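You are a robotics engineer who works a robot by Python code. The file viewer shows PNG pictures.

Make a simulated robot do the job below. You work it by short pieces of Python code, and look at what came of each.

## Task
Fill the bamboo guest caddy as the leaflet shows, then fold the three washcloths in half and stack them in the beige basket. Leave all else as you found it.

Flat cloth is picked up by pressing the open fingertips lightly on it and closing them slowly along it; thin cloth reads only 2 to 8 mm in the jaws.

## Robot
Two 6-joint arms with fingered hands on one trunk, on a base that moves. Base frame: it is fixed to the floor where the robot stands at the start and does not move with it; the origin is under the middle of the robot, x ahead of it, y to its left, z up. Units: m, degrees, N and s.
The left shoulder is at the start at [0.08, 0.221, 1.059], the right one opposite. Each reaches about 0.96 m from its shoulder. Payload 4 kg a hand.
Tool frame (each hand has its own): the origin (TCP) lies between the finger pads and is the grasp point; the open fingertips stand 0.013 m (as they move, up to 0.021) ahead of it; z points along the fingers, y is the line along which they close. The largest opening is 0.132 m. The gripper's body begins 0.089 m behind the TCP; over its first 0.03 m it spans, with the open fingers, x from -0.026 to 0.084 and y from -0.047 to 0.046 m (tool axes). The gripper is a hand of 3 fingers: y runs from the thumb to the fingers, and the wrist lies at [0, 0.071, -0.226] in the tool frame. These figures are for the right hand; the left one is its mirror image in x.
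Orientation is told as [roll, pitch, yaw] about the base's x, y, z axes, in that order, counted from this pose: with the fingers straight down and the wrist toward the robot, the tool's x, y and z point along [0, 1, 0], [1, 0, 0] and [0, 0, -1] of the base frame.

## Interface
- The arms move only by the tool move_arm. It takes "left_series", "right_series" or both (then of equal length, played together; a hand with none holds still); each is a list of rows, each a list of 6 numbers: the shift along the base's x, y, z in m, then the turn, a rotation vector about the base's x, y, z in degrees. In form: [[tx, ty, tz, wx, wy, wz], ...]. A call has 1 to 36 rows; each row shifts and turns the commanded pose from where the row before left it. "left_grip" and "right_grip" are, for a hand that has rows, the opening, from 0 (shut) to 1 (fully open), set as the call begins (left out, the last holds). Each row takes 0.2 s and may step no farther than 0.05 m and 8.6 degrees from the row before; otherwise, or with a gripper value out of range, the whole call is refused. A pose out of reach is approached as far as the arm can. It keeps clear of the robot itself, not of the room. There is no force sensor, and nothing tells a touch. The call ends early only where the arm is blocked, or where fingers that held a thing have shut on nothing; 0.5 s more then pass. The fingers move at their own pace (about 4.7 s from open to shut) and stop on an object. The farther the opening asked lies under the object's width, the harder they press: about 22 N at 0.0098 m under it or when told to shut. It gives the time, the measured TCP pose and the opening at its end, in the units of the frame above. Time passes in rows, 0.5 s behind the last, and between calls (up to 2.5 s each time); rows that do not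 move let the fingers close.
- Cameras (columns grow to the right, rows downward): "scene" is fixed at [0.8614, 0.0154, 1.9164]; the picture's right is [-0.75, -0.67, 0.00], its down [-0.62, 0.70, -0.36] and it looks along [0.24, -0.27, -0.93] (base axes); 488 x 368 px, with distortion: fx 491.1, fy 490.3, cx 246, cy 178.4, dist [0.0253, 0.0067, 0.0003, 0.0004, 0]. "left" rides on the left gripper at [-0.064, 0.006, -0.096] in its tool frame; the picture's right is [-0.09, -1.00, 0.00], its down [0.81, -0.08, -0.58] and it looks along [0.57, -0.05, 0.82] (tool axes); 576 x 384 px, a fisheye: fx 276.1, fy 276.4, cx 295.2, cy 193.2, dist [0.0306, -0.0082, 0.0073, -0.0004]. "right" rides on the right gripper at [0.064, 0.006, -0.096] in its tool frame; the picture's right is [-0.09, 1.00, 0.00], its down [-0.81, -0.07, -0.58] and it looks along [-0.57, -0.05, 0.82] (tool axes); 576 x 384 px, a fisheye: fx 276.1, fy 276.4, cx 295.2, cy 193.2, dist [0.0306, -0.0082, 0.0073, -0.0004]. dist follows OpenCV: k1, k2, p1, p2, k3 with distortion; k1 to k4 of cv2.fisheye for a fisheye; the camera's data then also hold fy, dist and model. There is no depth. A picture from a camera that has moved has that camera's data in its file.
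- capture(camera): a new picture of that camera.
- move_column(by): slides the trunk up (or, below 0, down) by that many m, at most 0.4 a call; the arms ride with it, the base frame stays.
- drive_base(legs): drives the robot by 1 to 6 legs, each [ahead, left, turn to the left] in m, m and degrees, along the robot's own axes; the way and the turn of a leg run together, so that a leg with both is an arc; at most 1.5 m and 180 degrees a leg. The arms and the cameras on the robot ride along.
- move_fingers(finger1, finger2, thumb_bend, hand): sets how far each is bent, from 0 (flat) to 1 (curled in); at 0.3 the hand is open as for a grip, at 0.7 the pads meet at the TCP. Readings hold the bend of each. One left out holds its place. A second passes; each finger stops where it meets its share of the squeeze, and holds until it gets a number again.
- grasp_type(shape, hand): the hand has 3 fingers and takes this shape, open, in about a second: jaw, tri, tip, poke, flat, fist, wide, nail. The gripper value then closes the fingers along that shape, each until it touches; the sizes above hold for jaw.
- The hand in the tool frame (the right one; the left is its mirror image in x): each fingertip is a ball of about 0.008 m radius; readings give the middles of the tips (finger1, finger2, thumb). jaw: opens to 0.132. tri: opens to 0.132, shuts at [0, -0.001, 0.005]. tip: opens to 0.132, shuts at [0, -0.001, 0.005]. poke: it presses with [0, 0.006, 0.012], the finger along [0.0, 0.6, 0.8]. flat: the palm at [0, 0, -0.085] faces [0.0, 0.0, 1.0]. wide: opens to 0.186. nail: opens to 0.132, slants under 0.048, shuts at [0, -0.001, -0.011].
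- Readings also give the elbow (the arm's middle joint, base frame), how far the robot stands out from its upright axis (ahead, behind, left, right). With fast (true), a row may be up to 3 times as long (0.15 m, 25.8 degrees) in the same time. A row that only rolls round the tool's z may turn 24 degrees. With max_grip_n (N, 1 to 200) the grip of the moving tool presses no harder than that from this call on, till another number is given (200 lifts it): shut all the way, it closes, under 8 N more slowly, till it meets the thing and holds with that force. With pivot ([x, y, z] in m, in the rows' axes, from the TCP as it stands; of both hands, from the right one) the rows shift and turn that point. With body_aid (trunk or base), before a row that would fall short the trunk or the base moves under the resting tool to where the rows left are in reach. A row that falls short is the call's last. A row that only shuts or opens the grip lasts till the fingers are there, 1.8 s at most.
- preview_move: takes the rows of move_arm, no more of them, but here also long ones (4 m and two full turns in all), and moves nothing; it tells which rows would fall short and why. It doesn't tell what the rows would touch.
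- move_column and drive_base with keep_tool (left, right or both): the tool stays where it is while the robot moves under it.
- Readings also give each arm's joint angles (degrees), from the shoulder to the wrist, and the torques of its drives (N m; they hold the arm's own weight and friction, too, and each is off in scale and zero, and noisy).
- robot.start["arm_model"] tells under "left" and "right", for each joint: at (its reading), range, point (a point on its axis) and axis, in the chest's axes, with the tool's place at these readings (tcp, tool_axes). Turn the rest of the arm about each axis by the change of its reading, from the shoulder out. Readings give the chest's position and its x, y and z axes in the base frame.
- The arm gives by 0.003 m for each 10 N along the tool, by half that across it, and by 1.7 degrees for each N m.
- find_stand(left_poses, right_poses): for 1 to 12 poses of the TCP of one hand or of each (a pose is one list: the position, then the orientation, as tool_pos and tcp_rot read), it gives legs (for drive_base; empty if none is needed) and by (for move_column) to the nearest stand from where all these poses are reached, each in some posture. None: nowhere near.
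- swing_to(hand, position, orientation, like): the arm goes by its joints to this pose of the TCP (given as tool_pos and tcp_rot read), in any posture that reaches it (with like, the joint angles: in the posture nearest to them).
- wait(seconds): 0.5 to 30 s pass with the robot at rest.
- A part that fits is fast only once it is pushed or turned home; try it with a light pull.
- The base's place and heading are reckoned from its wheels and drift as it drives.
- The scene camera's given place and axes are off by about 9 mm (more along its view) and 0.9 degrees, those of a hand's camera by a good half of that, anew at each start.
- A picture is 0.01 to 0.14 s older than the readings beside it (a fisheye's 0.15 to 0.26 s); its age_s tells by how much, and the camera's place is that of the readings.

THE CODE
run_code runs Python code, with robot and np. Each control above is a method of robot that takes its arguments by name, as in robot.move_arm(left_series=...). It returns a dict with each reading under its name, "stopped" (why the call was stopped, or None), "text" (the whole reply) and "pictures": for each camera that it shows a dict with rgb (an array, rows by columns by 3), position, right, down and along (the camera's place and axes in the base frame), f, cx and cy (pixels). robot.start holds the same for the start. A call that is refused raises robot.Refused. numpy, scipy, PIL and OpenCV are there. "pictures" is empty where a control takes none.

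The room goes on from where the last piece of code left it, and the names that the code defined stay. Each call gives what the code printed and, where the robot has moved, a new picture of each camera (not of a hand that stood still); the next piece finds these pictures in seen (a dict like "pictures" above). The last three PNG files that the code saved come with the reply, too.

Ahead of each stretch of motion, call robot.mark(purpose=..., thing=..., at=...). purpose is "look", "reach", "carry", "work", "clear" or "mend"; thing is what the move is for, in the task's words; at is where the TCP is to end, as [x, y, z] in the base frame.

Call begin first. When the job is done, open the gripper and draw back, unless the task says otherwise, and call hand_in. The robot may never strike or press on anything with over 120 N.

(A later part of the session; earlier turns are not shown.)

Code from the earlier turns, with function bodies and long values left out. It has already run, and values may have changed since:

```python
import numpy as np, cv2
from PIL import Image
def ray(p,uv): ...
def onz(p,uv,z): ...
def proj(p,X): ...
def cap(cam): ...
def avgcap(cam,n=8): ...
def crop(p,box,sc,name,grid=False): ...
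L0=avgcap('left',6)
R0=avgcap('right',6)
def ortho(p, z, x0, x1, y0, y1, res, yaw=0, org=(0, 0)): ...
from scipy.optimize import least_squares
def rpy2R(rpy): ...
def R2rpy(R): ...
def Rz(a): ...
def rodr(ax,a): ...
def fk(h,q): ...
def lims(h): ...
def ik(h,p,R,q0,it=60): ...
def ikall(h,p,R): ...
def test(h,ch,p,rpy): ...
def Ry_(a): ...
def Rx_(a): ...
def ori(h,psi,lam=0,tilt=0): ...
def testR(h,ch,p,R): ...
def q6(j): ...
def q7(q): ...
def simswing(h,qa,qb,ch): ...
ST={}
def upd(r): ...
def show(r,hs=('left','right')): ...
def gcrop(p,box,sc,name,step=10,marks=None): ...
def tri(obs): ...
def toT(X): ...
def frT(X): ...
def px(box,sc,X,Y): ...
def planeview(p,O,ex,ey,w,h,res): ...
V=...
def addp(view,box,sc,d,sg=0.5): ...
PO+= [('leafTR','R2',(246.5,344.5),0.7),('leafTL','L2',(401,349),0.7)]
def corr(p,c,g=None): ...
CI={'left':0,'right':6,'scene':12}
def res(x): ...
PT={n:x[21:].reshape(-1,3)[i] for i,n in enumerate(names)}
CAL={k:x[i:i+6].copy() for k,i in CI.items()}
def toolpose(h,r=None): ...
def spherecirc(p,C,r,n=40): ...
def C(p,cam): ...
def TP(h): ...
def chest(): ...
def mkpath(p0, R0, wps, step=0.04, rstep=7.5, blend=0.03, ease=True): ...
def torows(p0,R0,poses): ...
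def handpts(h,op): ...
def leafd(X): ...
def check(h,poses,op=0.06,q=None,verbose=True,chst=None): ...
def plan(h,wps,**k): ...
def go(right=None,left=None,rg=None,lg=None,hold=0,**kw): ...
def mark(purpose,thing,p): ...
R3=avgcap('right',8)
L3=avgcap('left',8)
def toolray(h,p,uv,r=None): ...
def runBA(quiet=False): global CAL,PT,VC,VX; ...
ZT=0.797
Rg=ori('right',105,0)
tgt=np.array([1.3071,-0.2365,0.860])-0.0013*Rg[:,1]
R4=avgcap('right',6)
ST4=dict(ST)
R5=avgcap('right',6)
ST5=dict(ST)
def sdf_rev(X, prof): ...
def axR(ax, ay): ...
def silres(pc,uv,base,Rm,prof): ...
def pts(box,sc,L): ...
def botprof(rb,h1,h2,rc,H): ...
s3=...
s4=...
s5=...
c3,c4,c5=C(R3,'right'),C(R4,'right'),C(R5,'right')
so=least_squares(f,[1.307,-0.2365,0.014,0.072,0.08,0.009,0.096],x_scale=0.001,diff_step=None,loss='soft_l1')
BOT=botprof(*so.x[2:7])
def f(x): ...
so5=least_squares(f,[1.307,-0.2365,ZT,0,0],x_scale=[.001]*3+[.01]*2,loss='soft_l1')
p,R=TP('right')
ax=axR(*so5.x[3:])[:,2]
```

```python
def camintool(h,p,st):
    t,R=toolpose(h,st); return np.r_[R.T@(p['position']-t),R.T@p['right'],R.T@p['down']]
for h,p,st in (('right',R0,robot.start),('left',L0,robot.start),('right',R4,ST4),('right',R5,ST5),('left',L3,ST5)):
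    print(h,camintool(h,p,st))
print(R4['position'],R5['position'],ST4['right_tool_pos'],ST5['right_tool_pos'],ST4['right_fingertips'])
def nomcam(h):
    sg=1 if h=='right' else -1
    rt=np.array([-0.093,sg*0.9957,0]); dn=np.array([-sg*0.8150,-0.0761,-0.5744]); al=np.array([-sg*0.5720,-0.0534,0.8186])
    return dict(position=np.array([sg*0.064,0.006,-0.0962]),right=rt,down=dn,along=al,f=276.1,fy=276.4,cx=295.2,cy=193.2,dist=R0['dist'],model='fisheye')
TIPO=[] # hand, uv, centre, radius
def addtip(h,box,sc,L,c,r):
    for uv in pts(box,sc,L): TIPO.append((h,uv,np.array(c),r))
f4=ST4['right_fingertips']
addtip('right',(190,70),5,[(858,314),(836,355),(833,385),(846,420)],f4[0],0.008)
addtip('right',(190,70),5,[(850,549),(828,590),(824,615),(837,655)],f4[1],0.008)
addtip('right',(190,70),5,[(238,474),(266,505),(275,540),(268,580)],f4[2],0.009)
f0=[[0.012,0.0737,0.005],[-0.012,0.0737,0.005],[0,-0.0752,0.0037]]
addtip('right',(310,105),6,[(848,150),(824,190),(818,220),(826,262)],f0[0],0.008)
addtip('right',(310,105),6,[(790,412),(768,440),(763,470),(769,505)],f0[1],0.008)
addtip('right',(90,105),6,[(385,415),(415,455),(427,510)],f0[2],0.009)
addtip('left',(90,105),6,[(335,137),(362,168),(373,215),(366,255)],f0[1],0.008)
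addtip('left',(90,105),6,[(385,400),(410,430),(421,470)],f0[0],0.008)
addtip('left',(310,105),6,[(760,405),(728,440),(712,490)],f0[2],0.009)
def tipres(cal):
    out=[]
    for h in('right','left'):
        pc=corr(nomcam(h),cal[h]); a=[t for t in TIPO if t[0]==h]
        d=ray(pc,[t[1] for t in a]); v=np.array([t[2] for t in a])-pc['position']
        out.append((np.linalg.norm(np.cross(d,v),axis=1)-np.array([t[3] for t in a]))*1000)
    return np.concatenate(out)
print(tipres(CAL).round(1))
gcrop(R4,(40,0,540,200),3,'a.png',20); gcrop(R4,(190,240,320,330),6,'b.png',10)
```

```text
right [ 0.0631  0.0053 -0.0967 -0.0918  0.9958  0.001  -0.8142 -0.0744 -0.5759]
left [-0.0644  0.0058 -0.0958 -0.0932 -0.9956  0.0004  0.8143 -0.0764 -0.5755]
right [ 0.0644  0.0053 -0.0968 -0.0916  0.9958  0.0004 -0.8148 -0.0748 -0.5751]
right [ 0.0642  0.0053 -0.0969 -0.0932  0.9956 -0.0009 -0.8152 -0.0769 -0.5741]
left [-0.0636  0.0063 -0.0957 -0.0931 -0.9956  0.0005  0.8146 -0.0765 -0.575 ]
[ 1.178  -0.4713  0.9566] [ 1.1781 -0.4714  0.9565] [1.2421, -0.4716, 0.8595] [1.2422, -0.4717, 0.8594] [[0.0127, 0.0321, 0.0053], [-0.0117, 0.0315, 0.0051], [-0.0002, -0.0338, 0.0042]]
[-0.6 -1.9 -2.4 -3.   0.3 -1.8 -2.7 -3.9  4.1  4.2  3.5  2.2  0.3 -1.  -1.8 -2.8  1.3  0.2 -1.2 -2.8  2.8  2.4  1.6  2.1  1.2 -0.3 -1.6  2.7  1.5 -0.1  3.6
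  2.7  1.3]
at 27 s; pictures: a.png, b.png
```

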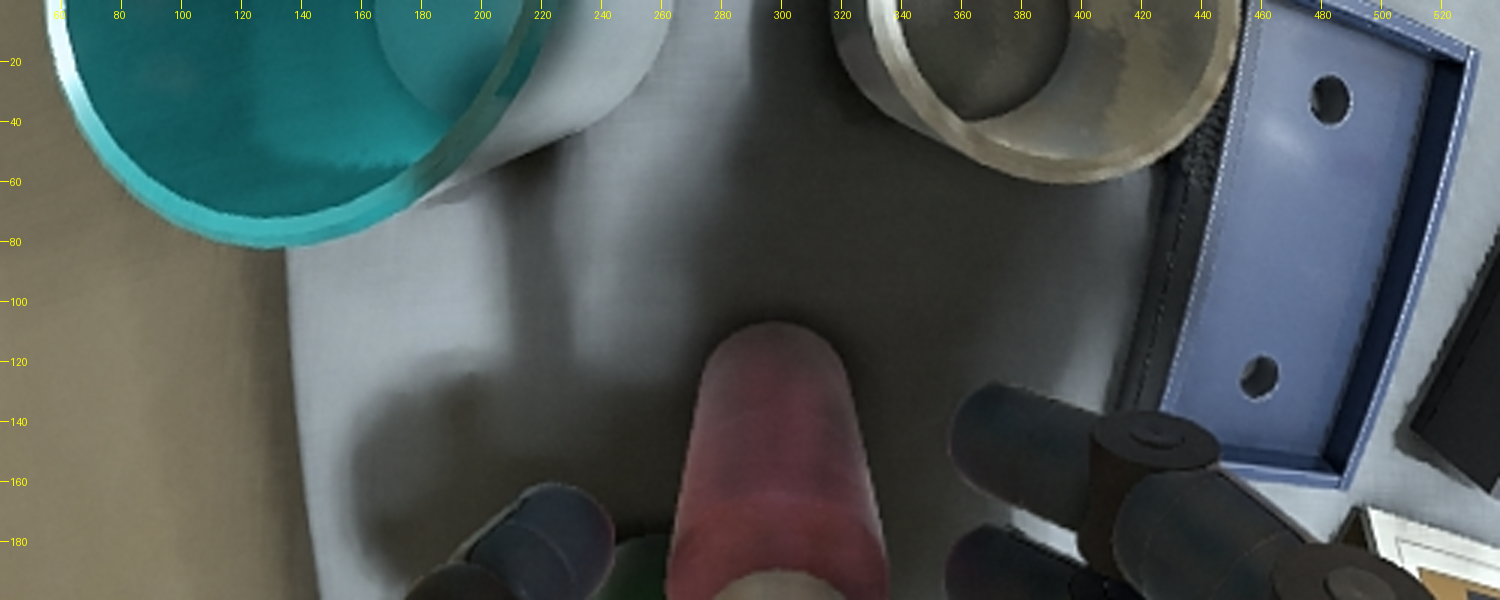

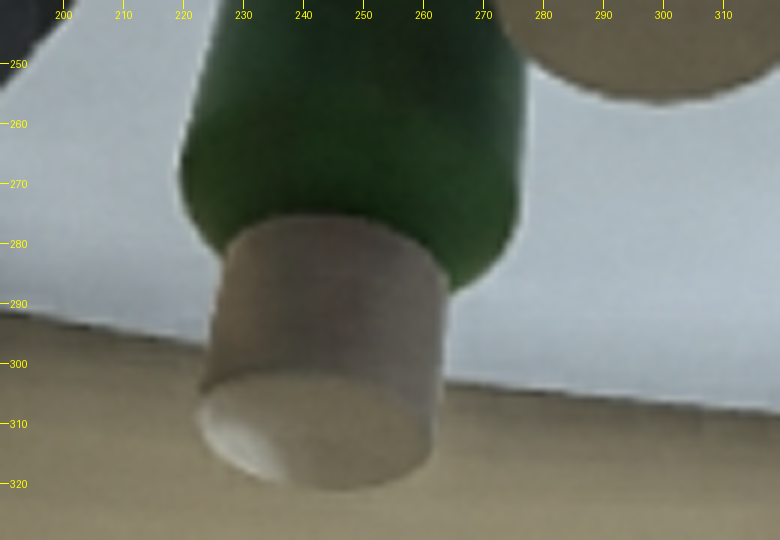

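```python
V['R4']=dict(p=R4,cam='right',grp=0)
addp('R4',(40,0),3,dict(dh1=(1330,100),dh2=(1260,377),dishNL=(1479,50),dishFL=(1348,490),leafBR=(1366,507)),0.6)
addp('R4',(190,240),6,dict(greentop=(315,431)))
addp('R4',(190,70),5,dict(pinktop=(550,840)))
PO[:]=[a for a in PO if not(a[0]=='dishNL' and a[1]=='R2') and not (a[0]=='pinktop' and a[1] in('L1','R1'))]
def runBA(quiet=False,only=None):
    global CAL,PT,VC,VX
    names=sorted({a[0] for a in PO if sum(b[0]==a[0] for b in PO)>1})
    X0=np.array([tri([(C(V[a[1]]['p'],V[a[1]]['cam']),a[2]) for a in PO if a[0]==n])[0] for n in names])
    idx={n:i for i,n in enumerate(names)}; vs=list(V); nv=len(vs)
    top=[idx[n] for n in names if (n[0]=='h' and n[:4]!='hold') or n in('cFR','cFL','cBR','cBL')]
    flat=[idx[n] for n in names if n[:3] in('or_','bl_','wh_')]
    byv={k:[a for a in PO if a[1]==k and a[0] in idx] for k in vs}
    pr=np.r_[[.003]*3,[.35]*3,[.003]*3,[.35]*3,[.015]*3,[1]*3,.015,.015,1]; pv=np.tile([.0005]*3+[.1]*3,nv)
    th=np.array([t[3]>0.0085 for h in('right','left') for t in TIPO if t[0]==h])
    def cams_(x): return {k:corr(V[k]['p'],x[CI[V[k]['cam']]:CI[V[k]['cam']]+6]+x[21+6*i:27+6*i],x[18:21] if V[k]['grp'] else None) for i,k in enumerate(vs)}
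    def res(x):
        X=x[21+6*nv:-2].reshape(-1,3); out=[]; cams=cams_(x)
        for k in vs:
            a=byv[k]
            if a: out.append(((proj(cams[k],X[[idx[b[0]] for b in a]])-np.array([b[2] for b in a]))/np.array([[b[3]] for b in a])).ravel())
        zt=X[top,2]; zf=X[flat,2]
        tr=tipres({'left':x[0:6],'right':x[6:12]})-np.where(th,x[-1],x[-2])
        return np.r_[np.concatenate(out),x[:21]/pr,x[21:21+6*nv]/pv,(zt-zt.mean())/0.0002,(zf-zf.mean())/0.001,x[-2:]/0.5,tr/0.6]
    sol=least_squares(res,np.r_[CAL['left'],CAL['right'],CAL['scene'],np.zeros(3+6*nv),X0.ravel(),0,0],loss='soft_l1',x_scale='jac',max_nfev=40)
    x=sol.x; sd=np.sqrt(np.diag(np.linalg.inv(sol.jac.T@sol.jac)))
    CAL={k:x[i:i+6].copy() for k,i in CI.items()}; VC=cams_(x)
    PT={n:toT(x[21+6*nv:-2].reshape(-1,3)[i]) for i,n in enumerate(names)}
    print('rms',np.sqrt(np.mean(sol.fun**2)).round(2)); print(CAL); print('sd',sd[:12].round(4),sd[21+6*nv:-2].reshape(-1,3)[idx['hPink']]); print('tips',x[-2:],tipres(CAL).round(1))
    for n,vn,uv,sg in PO:
        if n in idx:
            e=proj(VC[vn],frT(PT[n]))[0]-uv
            if np.abs(e).max()>1.3: print('  big',n,vn,e.round(1))
    if not quiet:
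        for n in names:
            if only is None or any(n.startswith(o) for o in only): print(n,PT[n].round(4))
runBA()
c3,c4,c5=VC['R3'],VC['R4'],C(R5,'right')
def f(x): 
    prof=botprof(*x[2:7]); b=np.array([x[0],x[1],x[7]])
    return np.r_[silres(c3,s3,b,np.eye(3),prof),silres(c4,s4,b,np.eye(3),prof)]
so=least_squares(f,[1.307,-0.2365,0.014,0.072,0.08,0.009,0.096,ZT],x_scale=0.001,loss='soft_l1'); print(so.x,np.abs(so.fun).round(1))
```

```text
rms 0.48
{'left': array([ 0.0007,  0.0033, -0.0018,  0.0682, -0.2036,  0.2048]), 'right': array([-0.0025,  0.0012,  0.0021, -0.6986,  0.2474, -0.2939]), 'scene': array([ 0.0031, -0.0087, -0.0013, -0.2968,  1.2654,  0.2272])}
sd [0.0007 0.0005 0.0008 0.1215 0.1586 0.1455 0.0005 0.0005 0.0008 0.1365 0.1479 0.1233] [0.001  0.0009 0.0009]
tips [-0.1686  0.1699] [-0.8 -0.2  0.2  0.4 -0.5 -0.7 -0.5 -0.4  0.8  0.9  0.6  0.  -0.4 -0.2 -0.   0.1  0.3  0.4  0.  -0.5 -0.1 -0.4 -0.4 -0.3 -0.2 -0.3 -0.2  0.1 -0.1 -0.3  0.4
  0.2  0.1]
bl_farleft [1.0949 0.2227 0.8046]
bl_farright [ 1.0861 -0.0257  0.804 ]
bl_nearleft [0.8426 0.2305 0.8039]
bl_nearright [ 0.8369 -0.0164  0.8034]
cBL [1.2822 0.3333 0.8377]
cBR [1.279  0.0136 0.8377]
cFL [1.1391 0.3354 0.8377]
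cFLb [1.1398 0.335  0.7986]
cFR [1.1356 0.0151 0.8377]
dh1 [ 1.2228 -0.1472  0.8082]
dh2 [ 1.2816 -0.1399  0.8082]
dishFL [ 1.2978 -0.1098  0.8171]
dishFR [ 1.3045 -0.1645  0.8178]
dishNL [ 1.1992 -0.1214  0.8156]
dishNR [ 1.2051 -0.1754  0.8197]
greentop [ 1.3628 -0.2553  0.8913]
hGreen [1.244  0.292  0.8377]
hJar [1.242  0.1239 0.8377]
hPink [1.2428 0.1839 0.8377]
hPur [1.2432 0.2381 0.8377]
hRed [1.1784 0.2996 0.8377]
hTube [1.1775 0.2176 0.8377]
hTum [1.2371 0.057  0.8377]
hYel [1.1781 0.2596 0.8378]
holdNL [ 1.1592 -0.0266  0.8319]
holdNR [ 1.1556 -0.0701  0.8313]
jartop [ 1.2322 -0.2208  0.8564]
knob [ 1.1685 -0.2314  0.8261]
leafBR [ 1.3055 -0.0871  0.804 ]
leafTL [1.4554 0.3322 1.0626]
leafTR [ 1.457  -0.0874  1.0627]
or_farleft [ 1.0892 -0.0664  0.8045]
or_nearleft [ 0.8402 -0.0578  0.8037]
peg1 [1.1718 0.1443 0.8416]
peg2 [1.1707 0.0848 0.8419]
pinktop [ 1.311  -0.2382  0.8905]
purpletop [ 1.1738 -0.3023  0.8927]
tumtop [ 1.2411 -0.2994  0.8808]
wh_farright [1.0916 0.2634 0.8058]
wh_nearright [0.8383 0.2714 0.8038]
[ 1.3107 -0.2382  0.015   0.069  -0.0227  0.0095  0.0911  0.7998] [0.2 0.3 0.1 0.1 0.1 0.4 0.4 0.2 0.2 0.1 0.1 0.1 0.1 0.1 0.4 0.4 0.  0.2 0.2 0.1 0.2 0.8 0.9 0.  0.4 0.  0.4 0.2 0.2 0.1 0.1 0.1 0.1 0.4 0.3 0.1]
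at 27 s; pictures: none, as the robot has not moved
```

```python
ZT=0.7995; ZC=0.8377; BOT=botprof(0.015,0.069,0.076,0.0095,0.0911)
def fitpose(obsl,prof,x0,prior=None):
    def f(x):
        out=[silres(pc,uv,x[:3],axR(x[3],x[4]),prof) for pc,uv in obsl]
        if prior is not None: out.append(prior(x))
        return np.concatenate(out)
    so=least_squares(f,x0,x_scale=[.001]*3+[.01]*2,loss='soft_l1')
    sd=np.sqrt(np.diag(np.linalg.pinv(so.jac.T@so.jac)))*0.4
    print('pose',so.x,'sd',sd,'res',np.abs(so.fun).mean().round(2),np.abs(so.fun).max().round(2)); return so.x
xb=fitpose([(c5,s5)],BOT,[1.3107,-0.238,ZT,0,0.05],lambda x:[(x[2]-ZT-0.001)/0.001])
def inhand(h,x):
    p,R=TP(h); return R.T@(x[:3]-p),R.T@axR(*x[3:5])[:,2]
b_t,a_t=inhand('right',xb); print(b_t,a_t,b_t+0.056*a_t)
def align(Rn,a_t,target=(0,0,1.)):
    a=Rn@a_t; target=np.array(target); v=np.cross(a,target); s_=np.linalg.norm(v)
    return Rn if s_<1e-9 else rodr(v,np.arctan2(s_,a@target))@Rn
Rh=align(ori('right',130,0),a_t); ph=PT['hPink']+[0,0,0.012]-Rh@b_t
p,R=TP('right')
pr=plan('right',[(p+[0,0,0.05],R),((1.295,-0.17,1.005),ori('right',118,4)),((1.28,0.05,1.005),ori('right',130,4)),(ph+[0,0,0.05],Rh),(ph,Rh)],step=0.045,blend=0.04)
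check('right',pr,0.03); print(ph)
```

```text
pose [ 1.3103 -0.238   0.8001 -0.0013  0.0804] sd [0.0002 0.0001 0.0002 0.0025 0.0022] res 0.53 2.54
[-0.0029 -0.0012  0.0593] [-0.0161  0.076  -0.997 ] [-0.0038  0.003   0.0035]
right 15 rows {'err': 0.0, 'marg': 15.29, 'wallR': 0.041, 'wallL': 0.258, 'leaf': 0.075, 'dq': 9.64, 'elbz': 1.047, 'mj': (11, 4)} q [ -33.   26.   75.  -35.  -94. -102.] elb [0.92 0.03 1.11] wr [1.2  0.22 1.14]
[1.2419 0.1789 0.9089]
at 27 s; pictures: none, as the robot has not moved
```

```python
mark('carry','pink bottle',ph-[0,0,0.04])
r=go(right=pr)
print(ST['right_fingertips'])
R6=avgcap('right',8); L6=avgcap('left',8)
gcrop(R6,(200,50,420,280),5,'a.png',20); gcrop(L6,(200,190,340,330),8,'b.png',10)
```

```text
t 30.6 stopped None
  right [1.242  0.1791 0.9095] err mm [0.  0.2 0.6] deg 0.40 open 0.023 q [-32.7, 25.7, 0.0, 76.0, -35.6, -94.4, -101.9]
[[0.0121, 0.0192, 0.0052], [-0.0122, 0.0222, 0.0053], [0.0007, -0.0169, 0.0034]]
at 31 s; pictures: scene, right, a.png, b.png
```

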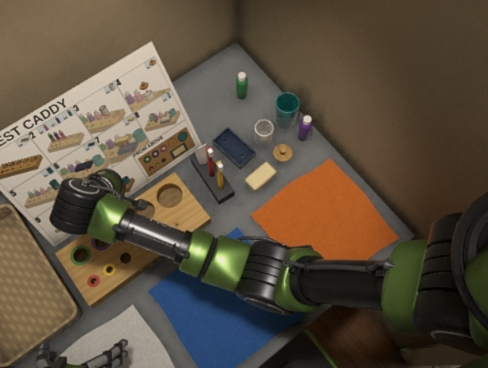

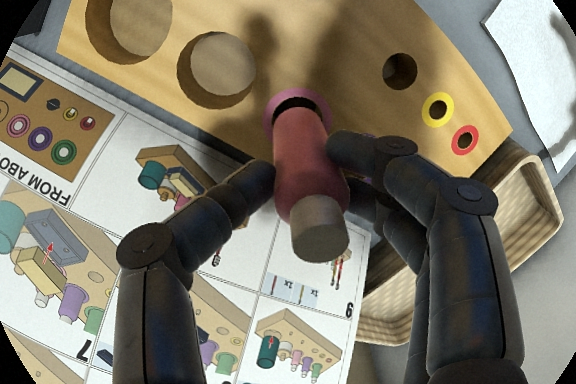

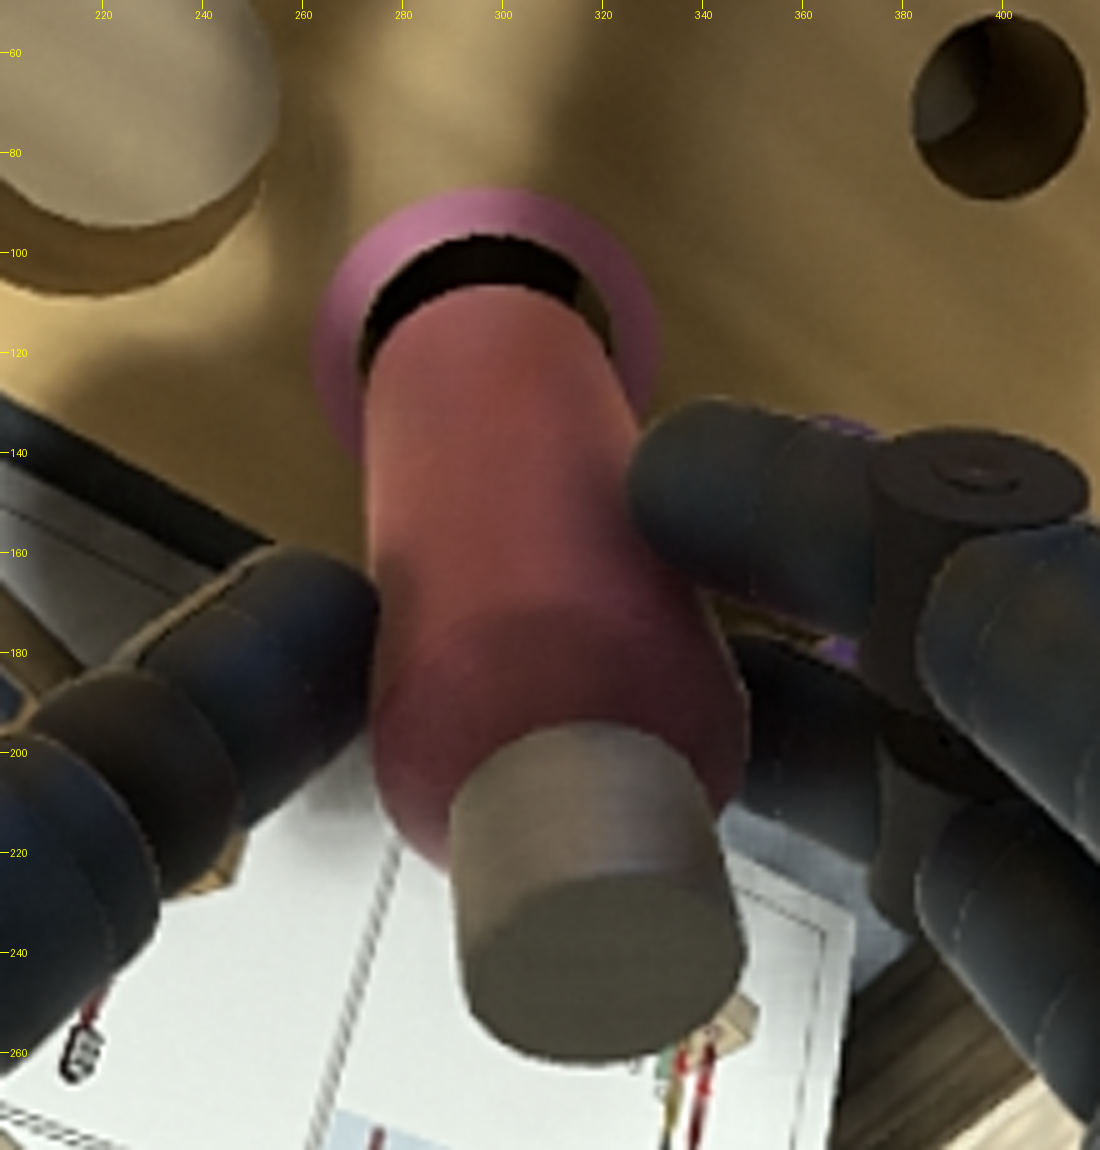

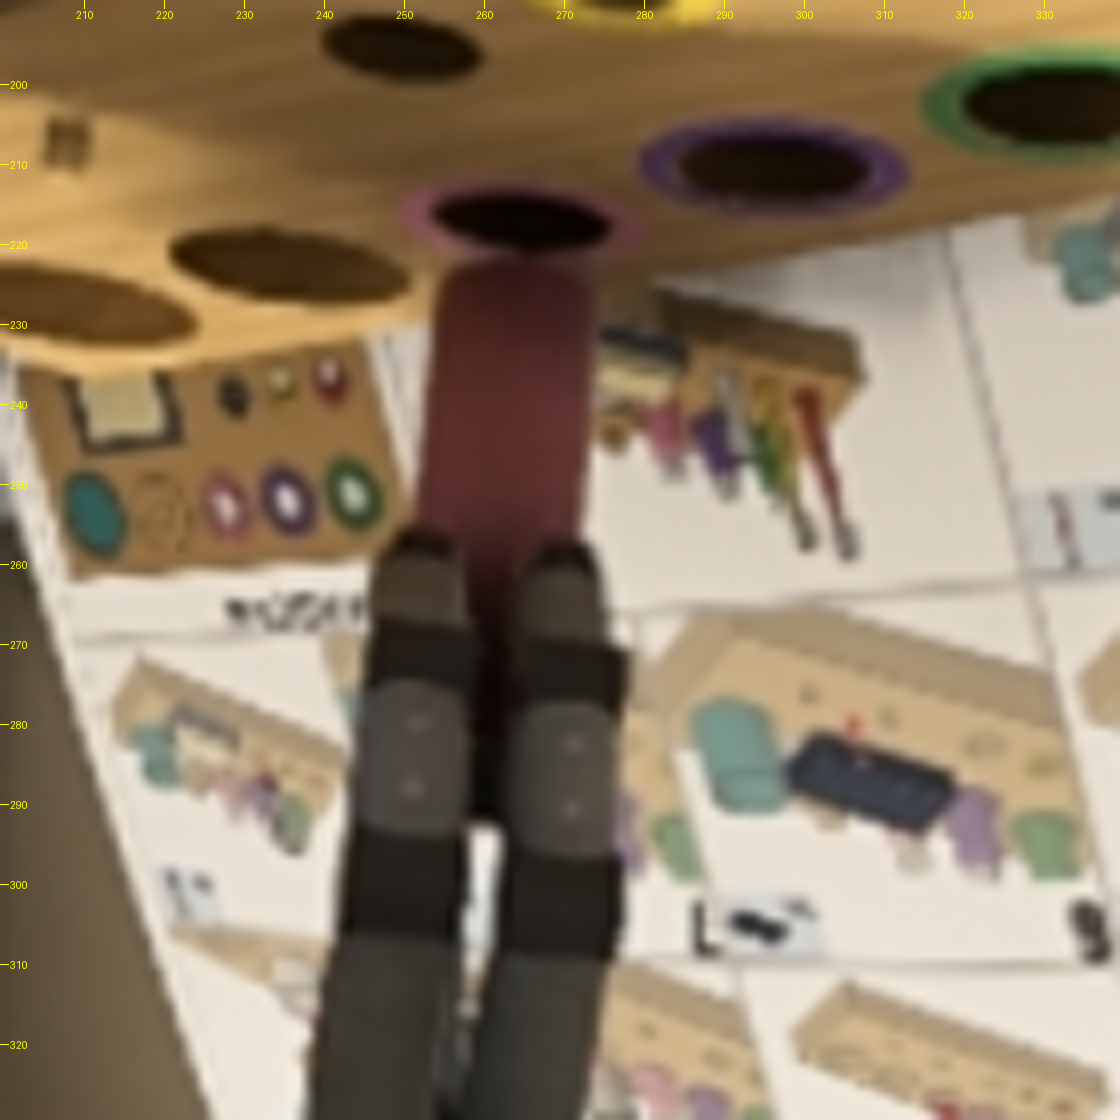

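```python
def edgefind(img,uv,nrm,w=3.0):
    im=cv2.GaussianBlur(img.astype(np.float32),(0,0),0.6); ts=np.arange(-w-1,w+1.01,0.25)
    P=uv[:,None,:]+nrm[:,None,:]*ts[None,:,None]; tg=np.stack([-nrm[:,1],nrm[:,0]],1)
    acc=0
    for o in(-0.7,0,0.7):
        Q=(P+o*tg[:,None,:]).astype(np.float32)
        acc=acc+cv2.remap(im,Q[...,0],Q[...,1],cv2.INTER_CUBIC)
    g=np.linalg.norm(acc[:,4:]-acc[:,:-4],axis=2)/3; tt=ts[2:-2]
    gw=g*np.exp(-0.5*(tt/(w*1.2))**2); i=np.clip(gw.argmax(1),1,len(tt)-2); n=np.arange(len(i))
    a,b,c=g[n,i-1],g[n,i],g[n,i+1]; off=np.clip(0.5*(a-c)/np.minimum(a-2*b+c,-1e-6),-1,1)
    ok=(np.abs(tt[i])<w)&(uv[:,0]>3)&(uv[:,0]<img.shape[1]-4)&(uv[:,1]>3)&(uv[:,1]<img.shape[0]-4)
    return uv+nrm*(tt[i]+off*0.25)[:,None],b*ok
def pT(pc,X): return proj(pc,frT(np.atleast_2d(X)))
def fitcircle(pc,c,r,w=3.0,mask=None,gmin=6,fixr=False,n=72):
    c=np.array(c,float); th=np.linspace(0,2*np.pi,n,endpoint=False); e=np.stack([np.cos(th),np.sin(th),0*th],1)
    for it in range(3):
        uv=pT(pc,c+r*e); tg=np.roll(uv,-1,0)-np.roll(uv,1,0); tg/=np.linalg.norm(tg,axis=1,keepdims=True); nr=np.stack([tg[:,1],-tg[:,0]],1)
        q,g=edgefind(pc['rgb'],uv,nr,w if it==0 else min(w,1.5)); ok=g>gmin
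        if mask is not None: ok&=mask(uv)
        r0=r
        def f(x): return np.sum((pT(pc,np.r_[x[:2],c[2]]+(r0 if fixr else x[2])*e[ok])-q[ok])*nr[ok],1)
        so=least_squares(f,np.r_[c[:2],r],x_scale=0.001,loss='cauchy',f_scale=0.3); c=np.r_[so.x[:2],c[2]]; r=r0 if fixr else so.x[2]
    return c,r,q[ok],np.median(np.abs(so.fun))
c6=C(R6,'right'); l6=C(L6,'left')
HR={'hTum':0.030,'hJar':0.024,'hPink':0.016,'hPur':0.016,'hGreen':0.016,'hTube':0.012,'hYel':0.007,'hRed':0.007}
mk=[]
for n,r_,m in(('hJar',0.024,None),('hTum',0.03,None),('hTube',0.012,None),('hYel',0.0135,None),('hRed',0.0135,None),('hYel',0.007,None),('hRed',0.007,None),('hPink',0.016,lambda uv:uv[:,1]<119),('hPink',0.0222,lambda uv:(uv[:,1]<130))):
    c,rr,q,e=fitcircle(c6,PT[n],r_,mask=m); print('R6',n,((c-PT[n])*1000).round(1),round(rr,4),len(q),round(e,2)); mk.append(q)
gcrop(R6,(70,0,500,170),3,'a.png',20,np.vstack(mk))
for vn in('L2','L3','S'):
    for n,r_ in HR.items():
        c,rr,q,e=fitcircle(VC[vn],PT[n],r_,w=2); print(vn,n,((c-PT[n])*1000).round(1),round(rr,4),len(q),round(e,2))
```

```text
R6 hJar [-1.4 -0.2  0. ] 0.0243 71 0.13
R6 hTum [-1.2 -0.2  0. ] 0.0303 42 0.11
R6 hTube [-2.1  0.   0. ] 0.0123 72 0.08
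R6 hYel [-2.3  0.2  0. ] 0.0135 72 0.05
R6 hRed [-2.3  0.4  0. ] 0.0134 72 0.06
R6 hYel [-2.3 -0.   0. ] 0.0074 72 0.06
R6 hRed [-2.2  0.2  0. ] 0.0071 72 0.06
R6 hPink [-1.7 -0.1  0. ] 0.0163 33 0.08
R6 hPink [-1.5 -0.   0. ] 0.0224 42 0.1
L2 hTum [ 1.3 -1.1  0. ] 0.0298 72 0.09
L2 hJar [ 0.9 -0.6  0. ] 0.0239 72 0.09
L2 hPink [ 0.6 -0.2  0. ] 0.0158 72 0.09
L2 hPur [ 0.5 -0.3  0. ] 0.0155 72 0.12
L2 hGreen [ 0.4 -0.3  0. ] 0.0157 72 0.14
L2 hTube [ 0.4 -0.2  0. ] 0.012 72 0.04
L2 hYel [ 0.3 -0.1  0. ] 0.007 72 0.06
L2 hRed [0.2 0.1 0. ] 0.0068 72 0.11
L3 hTum [ 1.8 -2.3  0. ] 0.0296 72 0.07
L3 hJar [ 1.3 -1.7  0. ] 0.0236 72 0.13
L3 hPink [ 1.2 -1.   0. ] 0.0154 72 0.09
L3 hPur [ 1.2 -0.9  0. ] 0.0154 72 0.13
L3 hGreen [ 1.  -0.1  0. ] 0.0156 72 0.12
L3 hTube [ 0.9 -0.9  0. ] 0.0118 72 0.08
L3 hYel [ 0.6 -0.8  0. ] 0.0068 72 0.08
L3 hRed [ 0.6 -0.3  0. ] 0.0065 72 0.15
S hTum [0.2 0.5 0. ] 0.0299 72 0.08
S hJar [-0.2  0.3  0. ] 0.0239 72 0.04
S hPink [-0.2  0.2  0. ] 0.0158 72 0.04
S hPur [ 0.5 -0.4  0. ] 0.0149 72 0.1
S hGreen [ 0.1 -0.2  0. ] 0.0154 72 0.09
S hTube [-0.3  0.3  0. ] 0.0118 72 0.03
S hYel [0.  0.1 0. ] 0.0067 72 0.06
S hRed [0.3 0.3 0. ] 0.0059 72 0.16
at 31 s; pictures: a.png
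```

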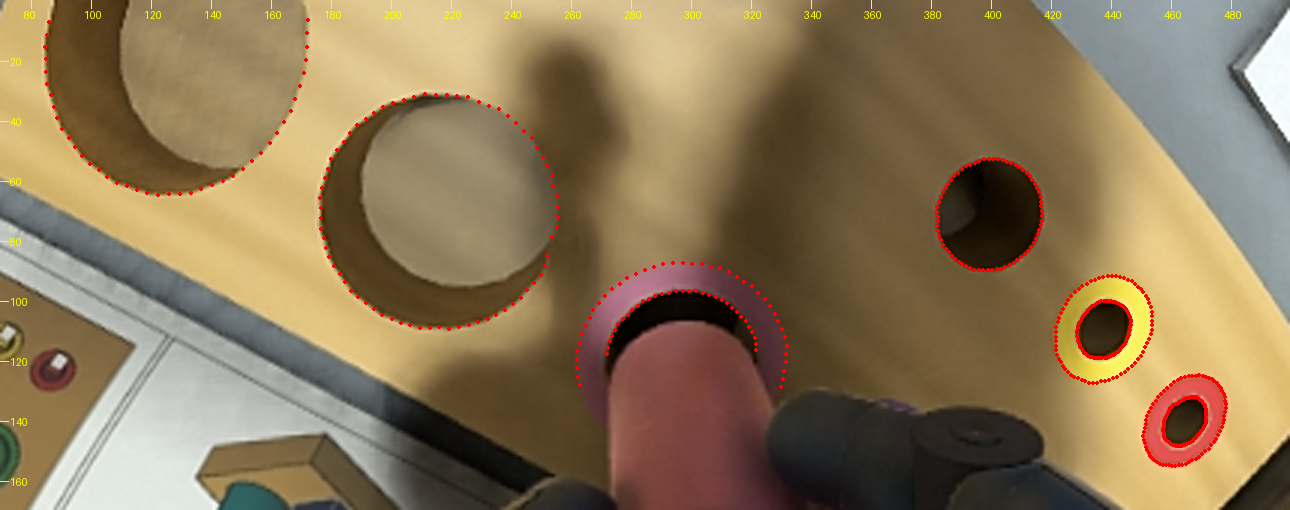

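```python
def setp(n,vn,uv,sg):
    PO[:]=[a for a in PO if not(a[0]==n and a[1]==vn)]; PO.append((n,vn,tuple(uv),sg))
def autoholes(vn,names_,masks={},sg=0.2,w=2.5):
    pc=VC.get(vn) or C(V[vn]['p'],V[vn]['cam'])
    for n in names_:
        r_=0.0134 if n in('hYel','hRed') else HR[n]
        c,rr,q,e=fitcircle(pc,PT[n],r_,w=w,mask=masks.get(n)); 
        if e<0.25 and abs(rr-r_)<0.0012: setp(n,vn,pT(pc,c)[0],sg)
        else: print('skip',vn,n,rr,e)
V['R6']=dict(p=R6,cam='right',grp=0)
autoholes('R6',['hJar','hTum','hTube','hYel','hRed','hPink'],{'hPink':lambda uv:uv[:,1]<119},w=3)
for vn in('L2','L3','S'): autoholes(vn,list(HR))
autoholes('R2',['hTum','hJar','hRed'])
runBA(only=['h','peg','purple','green','tum','jar','knob'])
def autosil(pc,x,prof,secs,arcs,mask=None,w=3,gmin=5):
    # secs: list of (r,z0,z1,n) cylinder sections; arcs: list of (r,z) circles whose outline parts are used
    Rm=axR(*x[3:5]); o=(toT(pc['position'])-x[:3])@Rm; P=[]
    a0=np.arctan2(o[1],o[0]); D=np.hypot(o[0],o[1])
    for r_,z0,z1,n in secs:
        if D>r_:
            for sg in(-1,1):
                a=a0+sg*np.arccos(r_/D)
                P+=[(r_*np.cos(a),r_*np.sin(a),z) for z in np.linspace(z0,z1,n)]
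    for r_,z in arcs: P+=[(r_*np.cos(a),r_*np.sin(a),z) for a in np.linspace(0,2*np.pi,28,endpoint=False)]
    uv=pT(pc,x[:3]+np.array(P)@Rm.T); s0=silres(pc,uv,x[:3],Rm,prof); uv=uv[np.abs(s0)<0.25]
    if mask is not None: uv=uv[mask(uv)]
    gx=silres(pc,uv+[1,0],x[:3],Rm,prof)-silres(pc,uv-[1,0],x[:3],Rm,prof); gy=silres(pc,uv+[0,1],x[:3],Rm,prof)-silres(pc,uv-[0,1],x[:3],Rm,prof)
    nr=np.stack([gx,gy],1); nr/=np.maximum(np.linalg.norm(nr,axis=1,keepdims=True),1e-6)
    q,g=edgefind(pc['rgb'],uv,nr,w); return q[g>gmin]
def heldpose(h,b_t,a_t):
    p,R=TP(h); a=R@a_t; return np.r_[p+R@b_t,a[0]/a[2],a[1]/a[2]]
def fitheld(x,prof,views,prior=None,its=3):
    for it in range(its):
        ob=[(pc,autosil(pc,x,prof,secs,arcs,m,w=[4,2.5,1.5][min(it,2)] if k==0 else [2.5,2,1.5][min(it,2)])) for k,(pc,secs,arcs,m) in enumerate(views)]
        x=fitpose([o for o in ob if len(o[1])],prof,x,prior)
    return x,ob
x0=heldpose('right',b_t,a_t); print(x0)
mR=lambda uv:(uv[:,1]<128)|(uv[:,1]>222)|((uv[:,0]<290)&((uv[:,1]<156)|(uv[:,1]>202)))
BV=lambda cr,cl:[(cr,[(0.015,0.004,0.066,14),(0.0095,0.08,0.09,4)],[(0.015,0),(0.0095,0.0911)],mR),(cl,[(0.015,0.006,0.044,10)],[(0.015,0)],None)]
xb,ob=fitheld(x0,BOT,BV(VC['R6'],VC['L3']|{'rgb':L6['rgb']}))
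print('offset mm',((xb[:3]-PT['hPink'])*1000).round(1),'tilt deg',np.degrees(xb[3:]).round(1))
gcrop(R6,(240,80,380,280),5,'a.png',20,ob[0][1]); gcrop(L6,(230,205,300,275),10,'b.png',10,ob[1][1])
```

```text
Traceback (most recent call last):
  File "code26", line 23, in fitcircle
    so=least_squares(f,np.r_[c[:2],r],x_scale=0.001,loss='cauchy',f_scale=0.3); c=np.r_[so.x[:2],c[2]]; r=r0 if fixr else so.x[2]
  File "code26", line 22, in f
    def f(x): return np.sum((pT(pc,np.r_[x[:2],c[2]]+(r0 if fixr else x[2])*e[ok])-q[ok])*nr[ok],1)
                             ~~^^^^^^^^^^^^^^^^^^^^^^^^^^^^^^^^^^^^^^^^^^^^^^^^^^^
  File "code26", line 14, in pT
    def pT(pc,X): return proj(pc,frT(np.atleast_2d(X)))
                         ~~~~^^^^^^^^^^^^^^^^^^^^^^^^^^
  File "code2", line 22, in proj
    return cv2.projectPoints(C.reshape(-1,1,3),np.zeros(3),np.zeros(3),K,np.array(p['dist'],float))[0].reshape(-1,2)
           ^^^^^^^^^^^^^^^^^^^^^^^^^^^^^^^^^^^^^^^^^^^^^^^^^^^^^^^^^^^^^^^^^^^^^^^^^^^^^^^^^^^^^^^^^^^^^^^^^^^
AttributeError: 'NoneType' object has no attribute 'reshape'
at 31 s; pictures: none, as the robot has not moved
```

```python
def autoholes(vn,names_,masks={},sg=0.2,w=2.5):
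    pc=VC.get(vn) or C(V[vn]['p'],V[vn]['cam'])
    for n in names_:
        r_=0.0134 if n in('hYel','hRed') else HR[n]
        try: c,rr,q,e=fitcircle(pc,PT[n],r_,w=w,mask=masks.get(n))
        except Exception as ex: print('fail',vn,n); continue
        if e<0.25 and abs(rr-r_)<0.0012 and len(q)>20: setp(n,vn,pT(pc,c)[0],sg)
        else: print('skip',vn,n,rr,e)
for vn in('L2','L3','S'): autoholes(vn,list(HR))
autoholes('R2',['hTum','hJar','hRed'])
runBA(only=['h','peg','purple','green','tum','jar','knob'])
def autosil(pc,x,prof,secs,arcs,mask=None,w=3,gmin=5):
    Rm=axR(*x[3:5]); o=(toT(pc['position'])-x[:3])@Rm; P=[]
    a0=np.arctan2(o[1],o[0]); D=np.hypot(o[0],o[1])
    for r_,z0,z1,n in secs:
        if D>r_:
            for sg in(-1,1):
                a=a0+sg*np.arccos(r_/D)
                P+=[(r_*np.cos(a),r_*np.sin(a),z) for z in np.linspace(z0,z1,n)]
    for r_,z in arcs: P+=[(r_*np.cos(a),r_*np.sin(a),z) for a in np.linspace(0,2*np.pi,28,endpoint=False)]
    uv=pT(pc,x[:3]+np.array(P)@Rm.T); s0=silres(pc,uv,x[:3],Rm,prof); uv=uv[np.abs(s0)<0.25]
    if mask is not None: uv=uv[mask(uv)]
    if not len(uv): return uv
    gx=silres(pc,uv+[1,0],x[:3],Rm,prof)-silres(pc,uv-[1,0],x[:3],Rm,prof); gy=silres(pc,uv+[0,1],x[:3],Rm,prof)-silres(pc,uv-[0,1],x[:3],Rm,prof)
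    nr=np.stack([gx,gy],1); nr/=np.maximum(np.linalg.norm(nr,axis=1,keepdims=True),1e-6)
    q,g=edgefind(pc['rgb'],uv,nr,w); return q[g>gmin]
def heldpose(h,b_t,a_t):
    p,R=TP(h); a=R@a_t; return np.r_[p+R@b_t,a[0]/a[2],a[1]/a[2]]
def fitheld(x,prof,views,prior=None,its=3):
    for it in range(its):
        ob=[(pc,autosil(pc,x,prof,secs,arcs,m,w=[4,2.5,1.5][min(it,2)] if k==0 else [2.5,2,1.5][min(it,2)])) for k,(pc,secs,arcs,m) in enumerate(views)]
        x=fitpose([o for o in ob if len(o[1])],prof,x,prior)
    return x,ob
x0=heldpose('right',b_t,a_t); print(x0)
mR=lambda uv:(uv[:,1]<128)|(uv[:,1]>222)|((uv[:,0]<290)&((uv[:,1]<156)|(uv[:,1]>202)))
BV=lambda cr,cl:[(cr,[(0.015,0.004,0.066,14),(0.0095,0.08,0.09,4)],[(0.015,0),(0.0095,0.0911)],mR),(cl,[(0.015,0.006,0.044,10)],[(0.015,0)],None)]
xb,ob=fitheld(x0,BOT,BV(VC['R6'],VC['L3']|{'rgb':L6['rgb']}))
print('offset mm',((xb[:3]-PT['hPink'])*1000).round(1),'tilt deg',np.degrees(xb[3:]).round(1))
gcrop(R6,(240,80,380,280),5,'a.png',20,ob[0][1]); gcrop(L6,(230,205,300,275),10,'b.png',10,ob[1][1])
```

```text
fail S hYel
rms 0.51
{'left': array([ 0.0002,  0.0031, -0.0019,  0.0486, -0.1116,  0.244 ]), 'right': array([-0.0023,  0.0013,  0.0023, -0.6936,  0.2318, -0.2936]), 'scene': array([ 0.0061, -0.0099, -0.0011, -0.363 ,  1.1125,  0.1781])}
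sd [0.0007 0.0005 0.0008 0.1084 0.1431 0.128  0.0005 0.0005 0.0008 0.1275 0.1289 0.1064] [0.0008 0.0005 0.0008]
tips [-0.277   0.3024] [-1.  -0.3  0.2  0.4 -0.8 -0.8 -0.6 -0.4  0.8  1.   0.8  0.3 -0.6 -0.3 -0.1  0.1  0.2  0.3 -0.1 -0.5 -0.1 -0.2 -0.2 -0.4 -0.4 -0.5 -0.5  0.1 -0.2 -0.6  0.6
  0.4  0.2]
greentop [ 1.3631 -0.255   0.891 ]
hGreen [1.2435 0.2922 0.8384]
hJar [1.2417 0.1242 0.8384]
hPink [1.2423 0.1841 0.8384]
hPur [1.2428 0.2381 0.8384]
hRed [1.1777 0.2997 0.8386]
hTube [1.1769 0.2178 0.8385]
hTum [1.2369 0.0574 0.8385]
hYel [1.1773 0.2597 0.8387]
holdNL [ 1.1588 -0.0262  0.8323]
holdNR [ 1.1551 -0.0696  0.8316]
jartop [ 1.2325 -0.2206  0.8558]
knob [ 1.169  -0.2315  0.8251]
peg1 [1.1713 0.1446 0.8418]
peg2 [1.1703 0.0851 0.842 ]
purpletop [ 1.1741 -0.3022  0.8923]
tumtop [ 1.2414 -0.2992  0.8803]
[ 1.2431  0.184   0.8503 -0.0052  0.0015]
pose [ 1.2431  0.1838  0.8522 -0.0014  0.0019] sd [0.0001 0.0001 0.0001 0.0016 0.0018] res 0.53 3.21
pose [ 1.243   0.1837  0.8526 -0.0003  0.0038] sd [0.0001 0.0001 0.0001 0.0012 0.001 ] res 0.36 1.93
pose [1.243  0.1837 0.8525 0.0004 0.0043] sd [0.0001 0.0001 0.0001 0.0009 0.0012] res 0.33 1.17
offset mm [ 0.7 -0.4 14. ] tilt deg [0.  0.2]
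at 31 s; pictures: a.png, b.png
```

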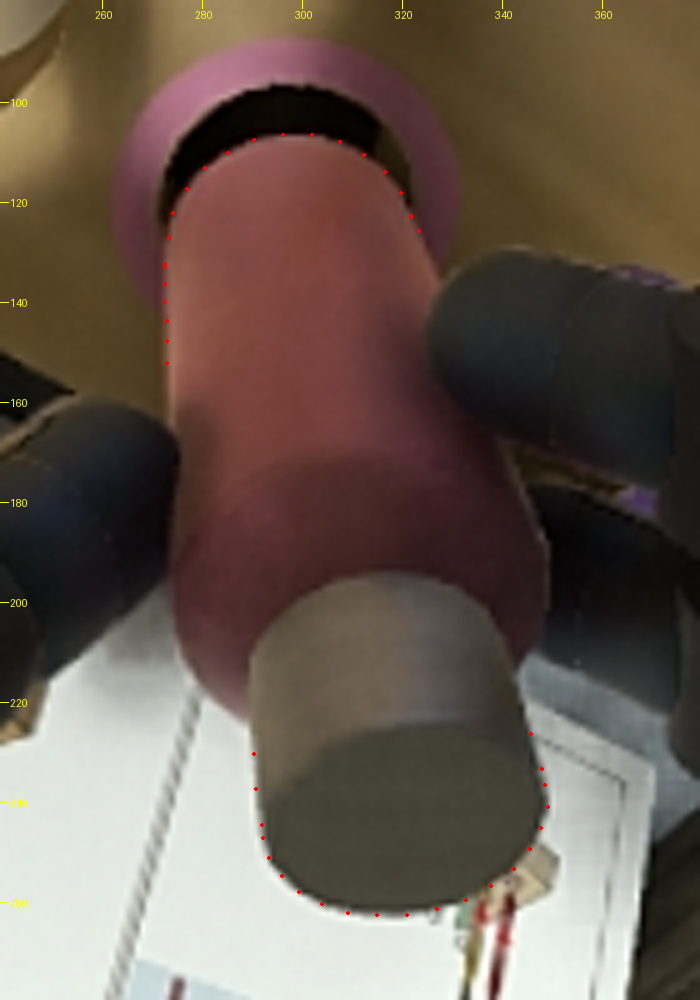

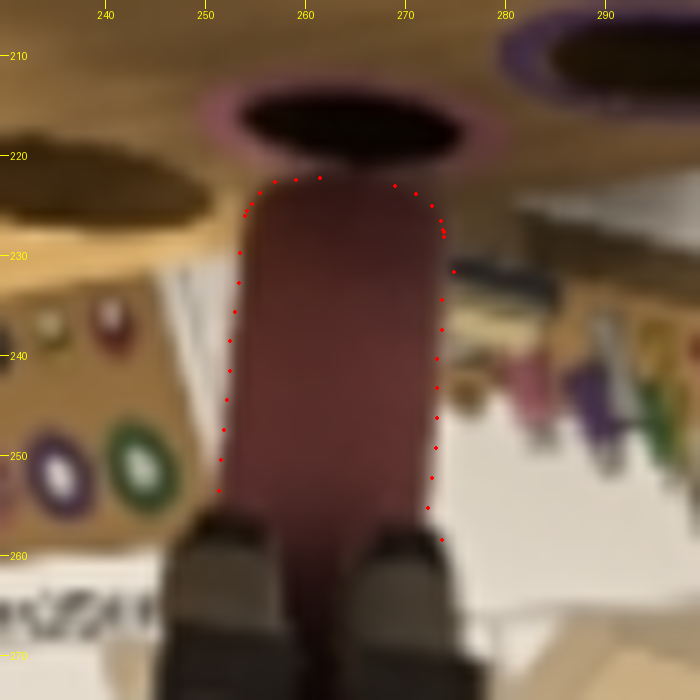

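```python
def depth(pc,uv,n,r_):
    o=toT(pc['position'])-PT[n]; out=[]
    for d in toT(ray(pc,uv)):
        a=d[:2]@d[:2]; b=2*o[:2]@d[:2]; c=o[:2]@o[:2]-r_*r_; t=(-b+np.sqrt(max(b*b-4*a*c,0)))/(2*a); out.append(-(o[2]+t*d[2]))
    return np.round(out,4)
print('jar',depth(VC['R6'],pts((70,0),3,[(362,190),(400,265),(460,287)]),'hJar',0.0242))
print('tum',depth(VC['R6'],pts((70,0),3,[(120,50),(160,140),(215,168)]),'hTum',0.0302))
print('tube',depth(VC['R6'],pts((200,50),5,[(978,100),(960,130)]),'hTube',0.0122))
print('pinkS',depth(VC['S'],pts((45,160),7,[(530,455),(515,478)]),'hPink',0.0162),'green',depth(VC['S'],pts((45,160),7,[(243,657),(226,682)]),'hGreen',0.0162),'jarS',depth(VC['S'],pts((45,160),7,[(665,330),(643,362)]),'hJar',0.0242))
print('greenL2',depth(VC['L2'],pts((135,35),5,[(1015,503)]),'hGreen',0.0162))
```

```text
jar [0.0316 0.0311 0.0309]
tum [0.0316 0.0327 0.0311]
tube [0.0324 0.0302]
pinkS [0.0304 0.0313] green [0.0323 0.0296] jarS [0.0268 0.0277]
greenL2 [0.0329]
at 31 s; pictures: none, as the robot has not moved
```

```python
p,R=TP('right'); d=np.r_[(PT['hPink']-xb[:3])[:2],0]
mark('carry','pink bottle',p+d-[0,0,0.0445])
r=go(right=[(p+d-[0,0,z],R) for z in(0.006,0.013,0.020,0.029,0.038,0.0445)])
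R7=avgcap('right',4); L7=avgcap('left',4); print(ST['right_fingertips'])
def side(ims,name):
    H=max(i.shape[0] for i in ims); Image.fromarray(np.hstack([np.pad(i,((0,H-i.shape[0]),(0,0),(0,0))) for i in ims])).save(name)
def cr(p,box,sc,marks=None,step=20):
    gcrop(p,box,sc,'/tmp/_t.png',step,marks); return np.array(Image.open('/tmp/_t.png'))
side([cr(R7,(240,80,380,280),4,ob[0][1]),cr(L7,(220,190,310,280),8)],'a.png')
```

```text
t 32.3 stopped None
  right [1.2415 0.1793 0.866 ] err mm [ 0.3 -0.2  1. ] deg 0.00 open 0.0232 q [-32.7, 25.4, 0.0, 69.1, -35.5, -88.6, -97.8]
[[0.0121, 0.0192, 0.0052], [-0.0122, 0.0222, 0.0053], [0.0007, -0.0169, 0.0034]]
at 32 s; pictures: scene, right, _t.png, a.png
```

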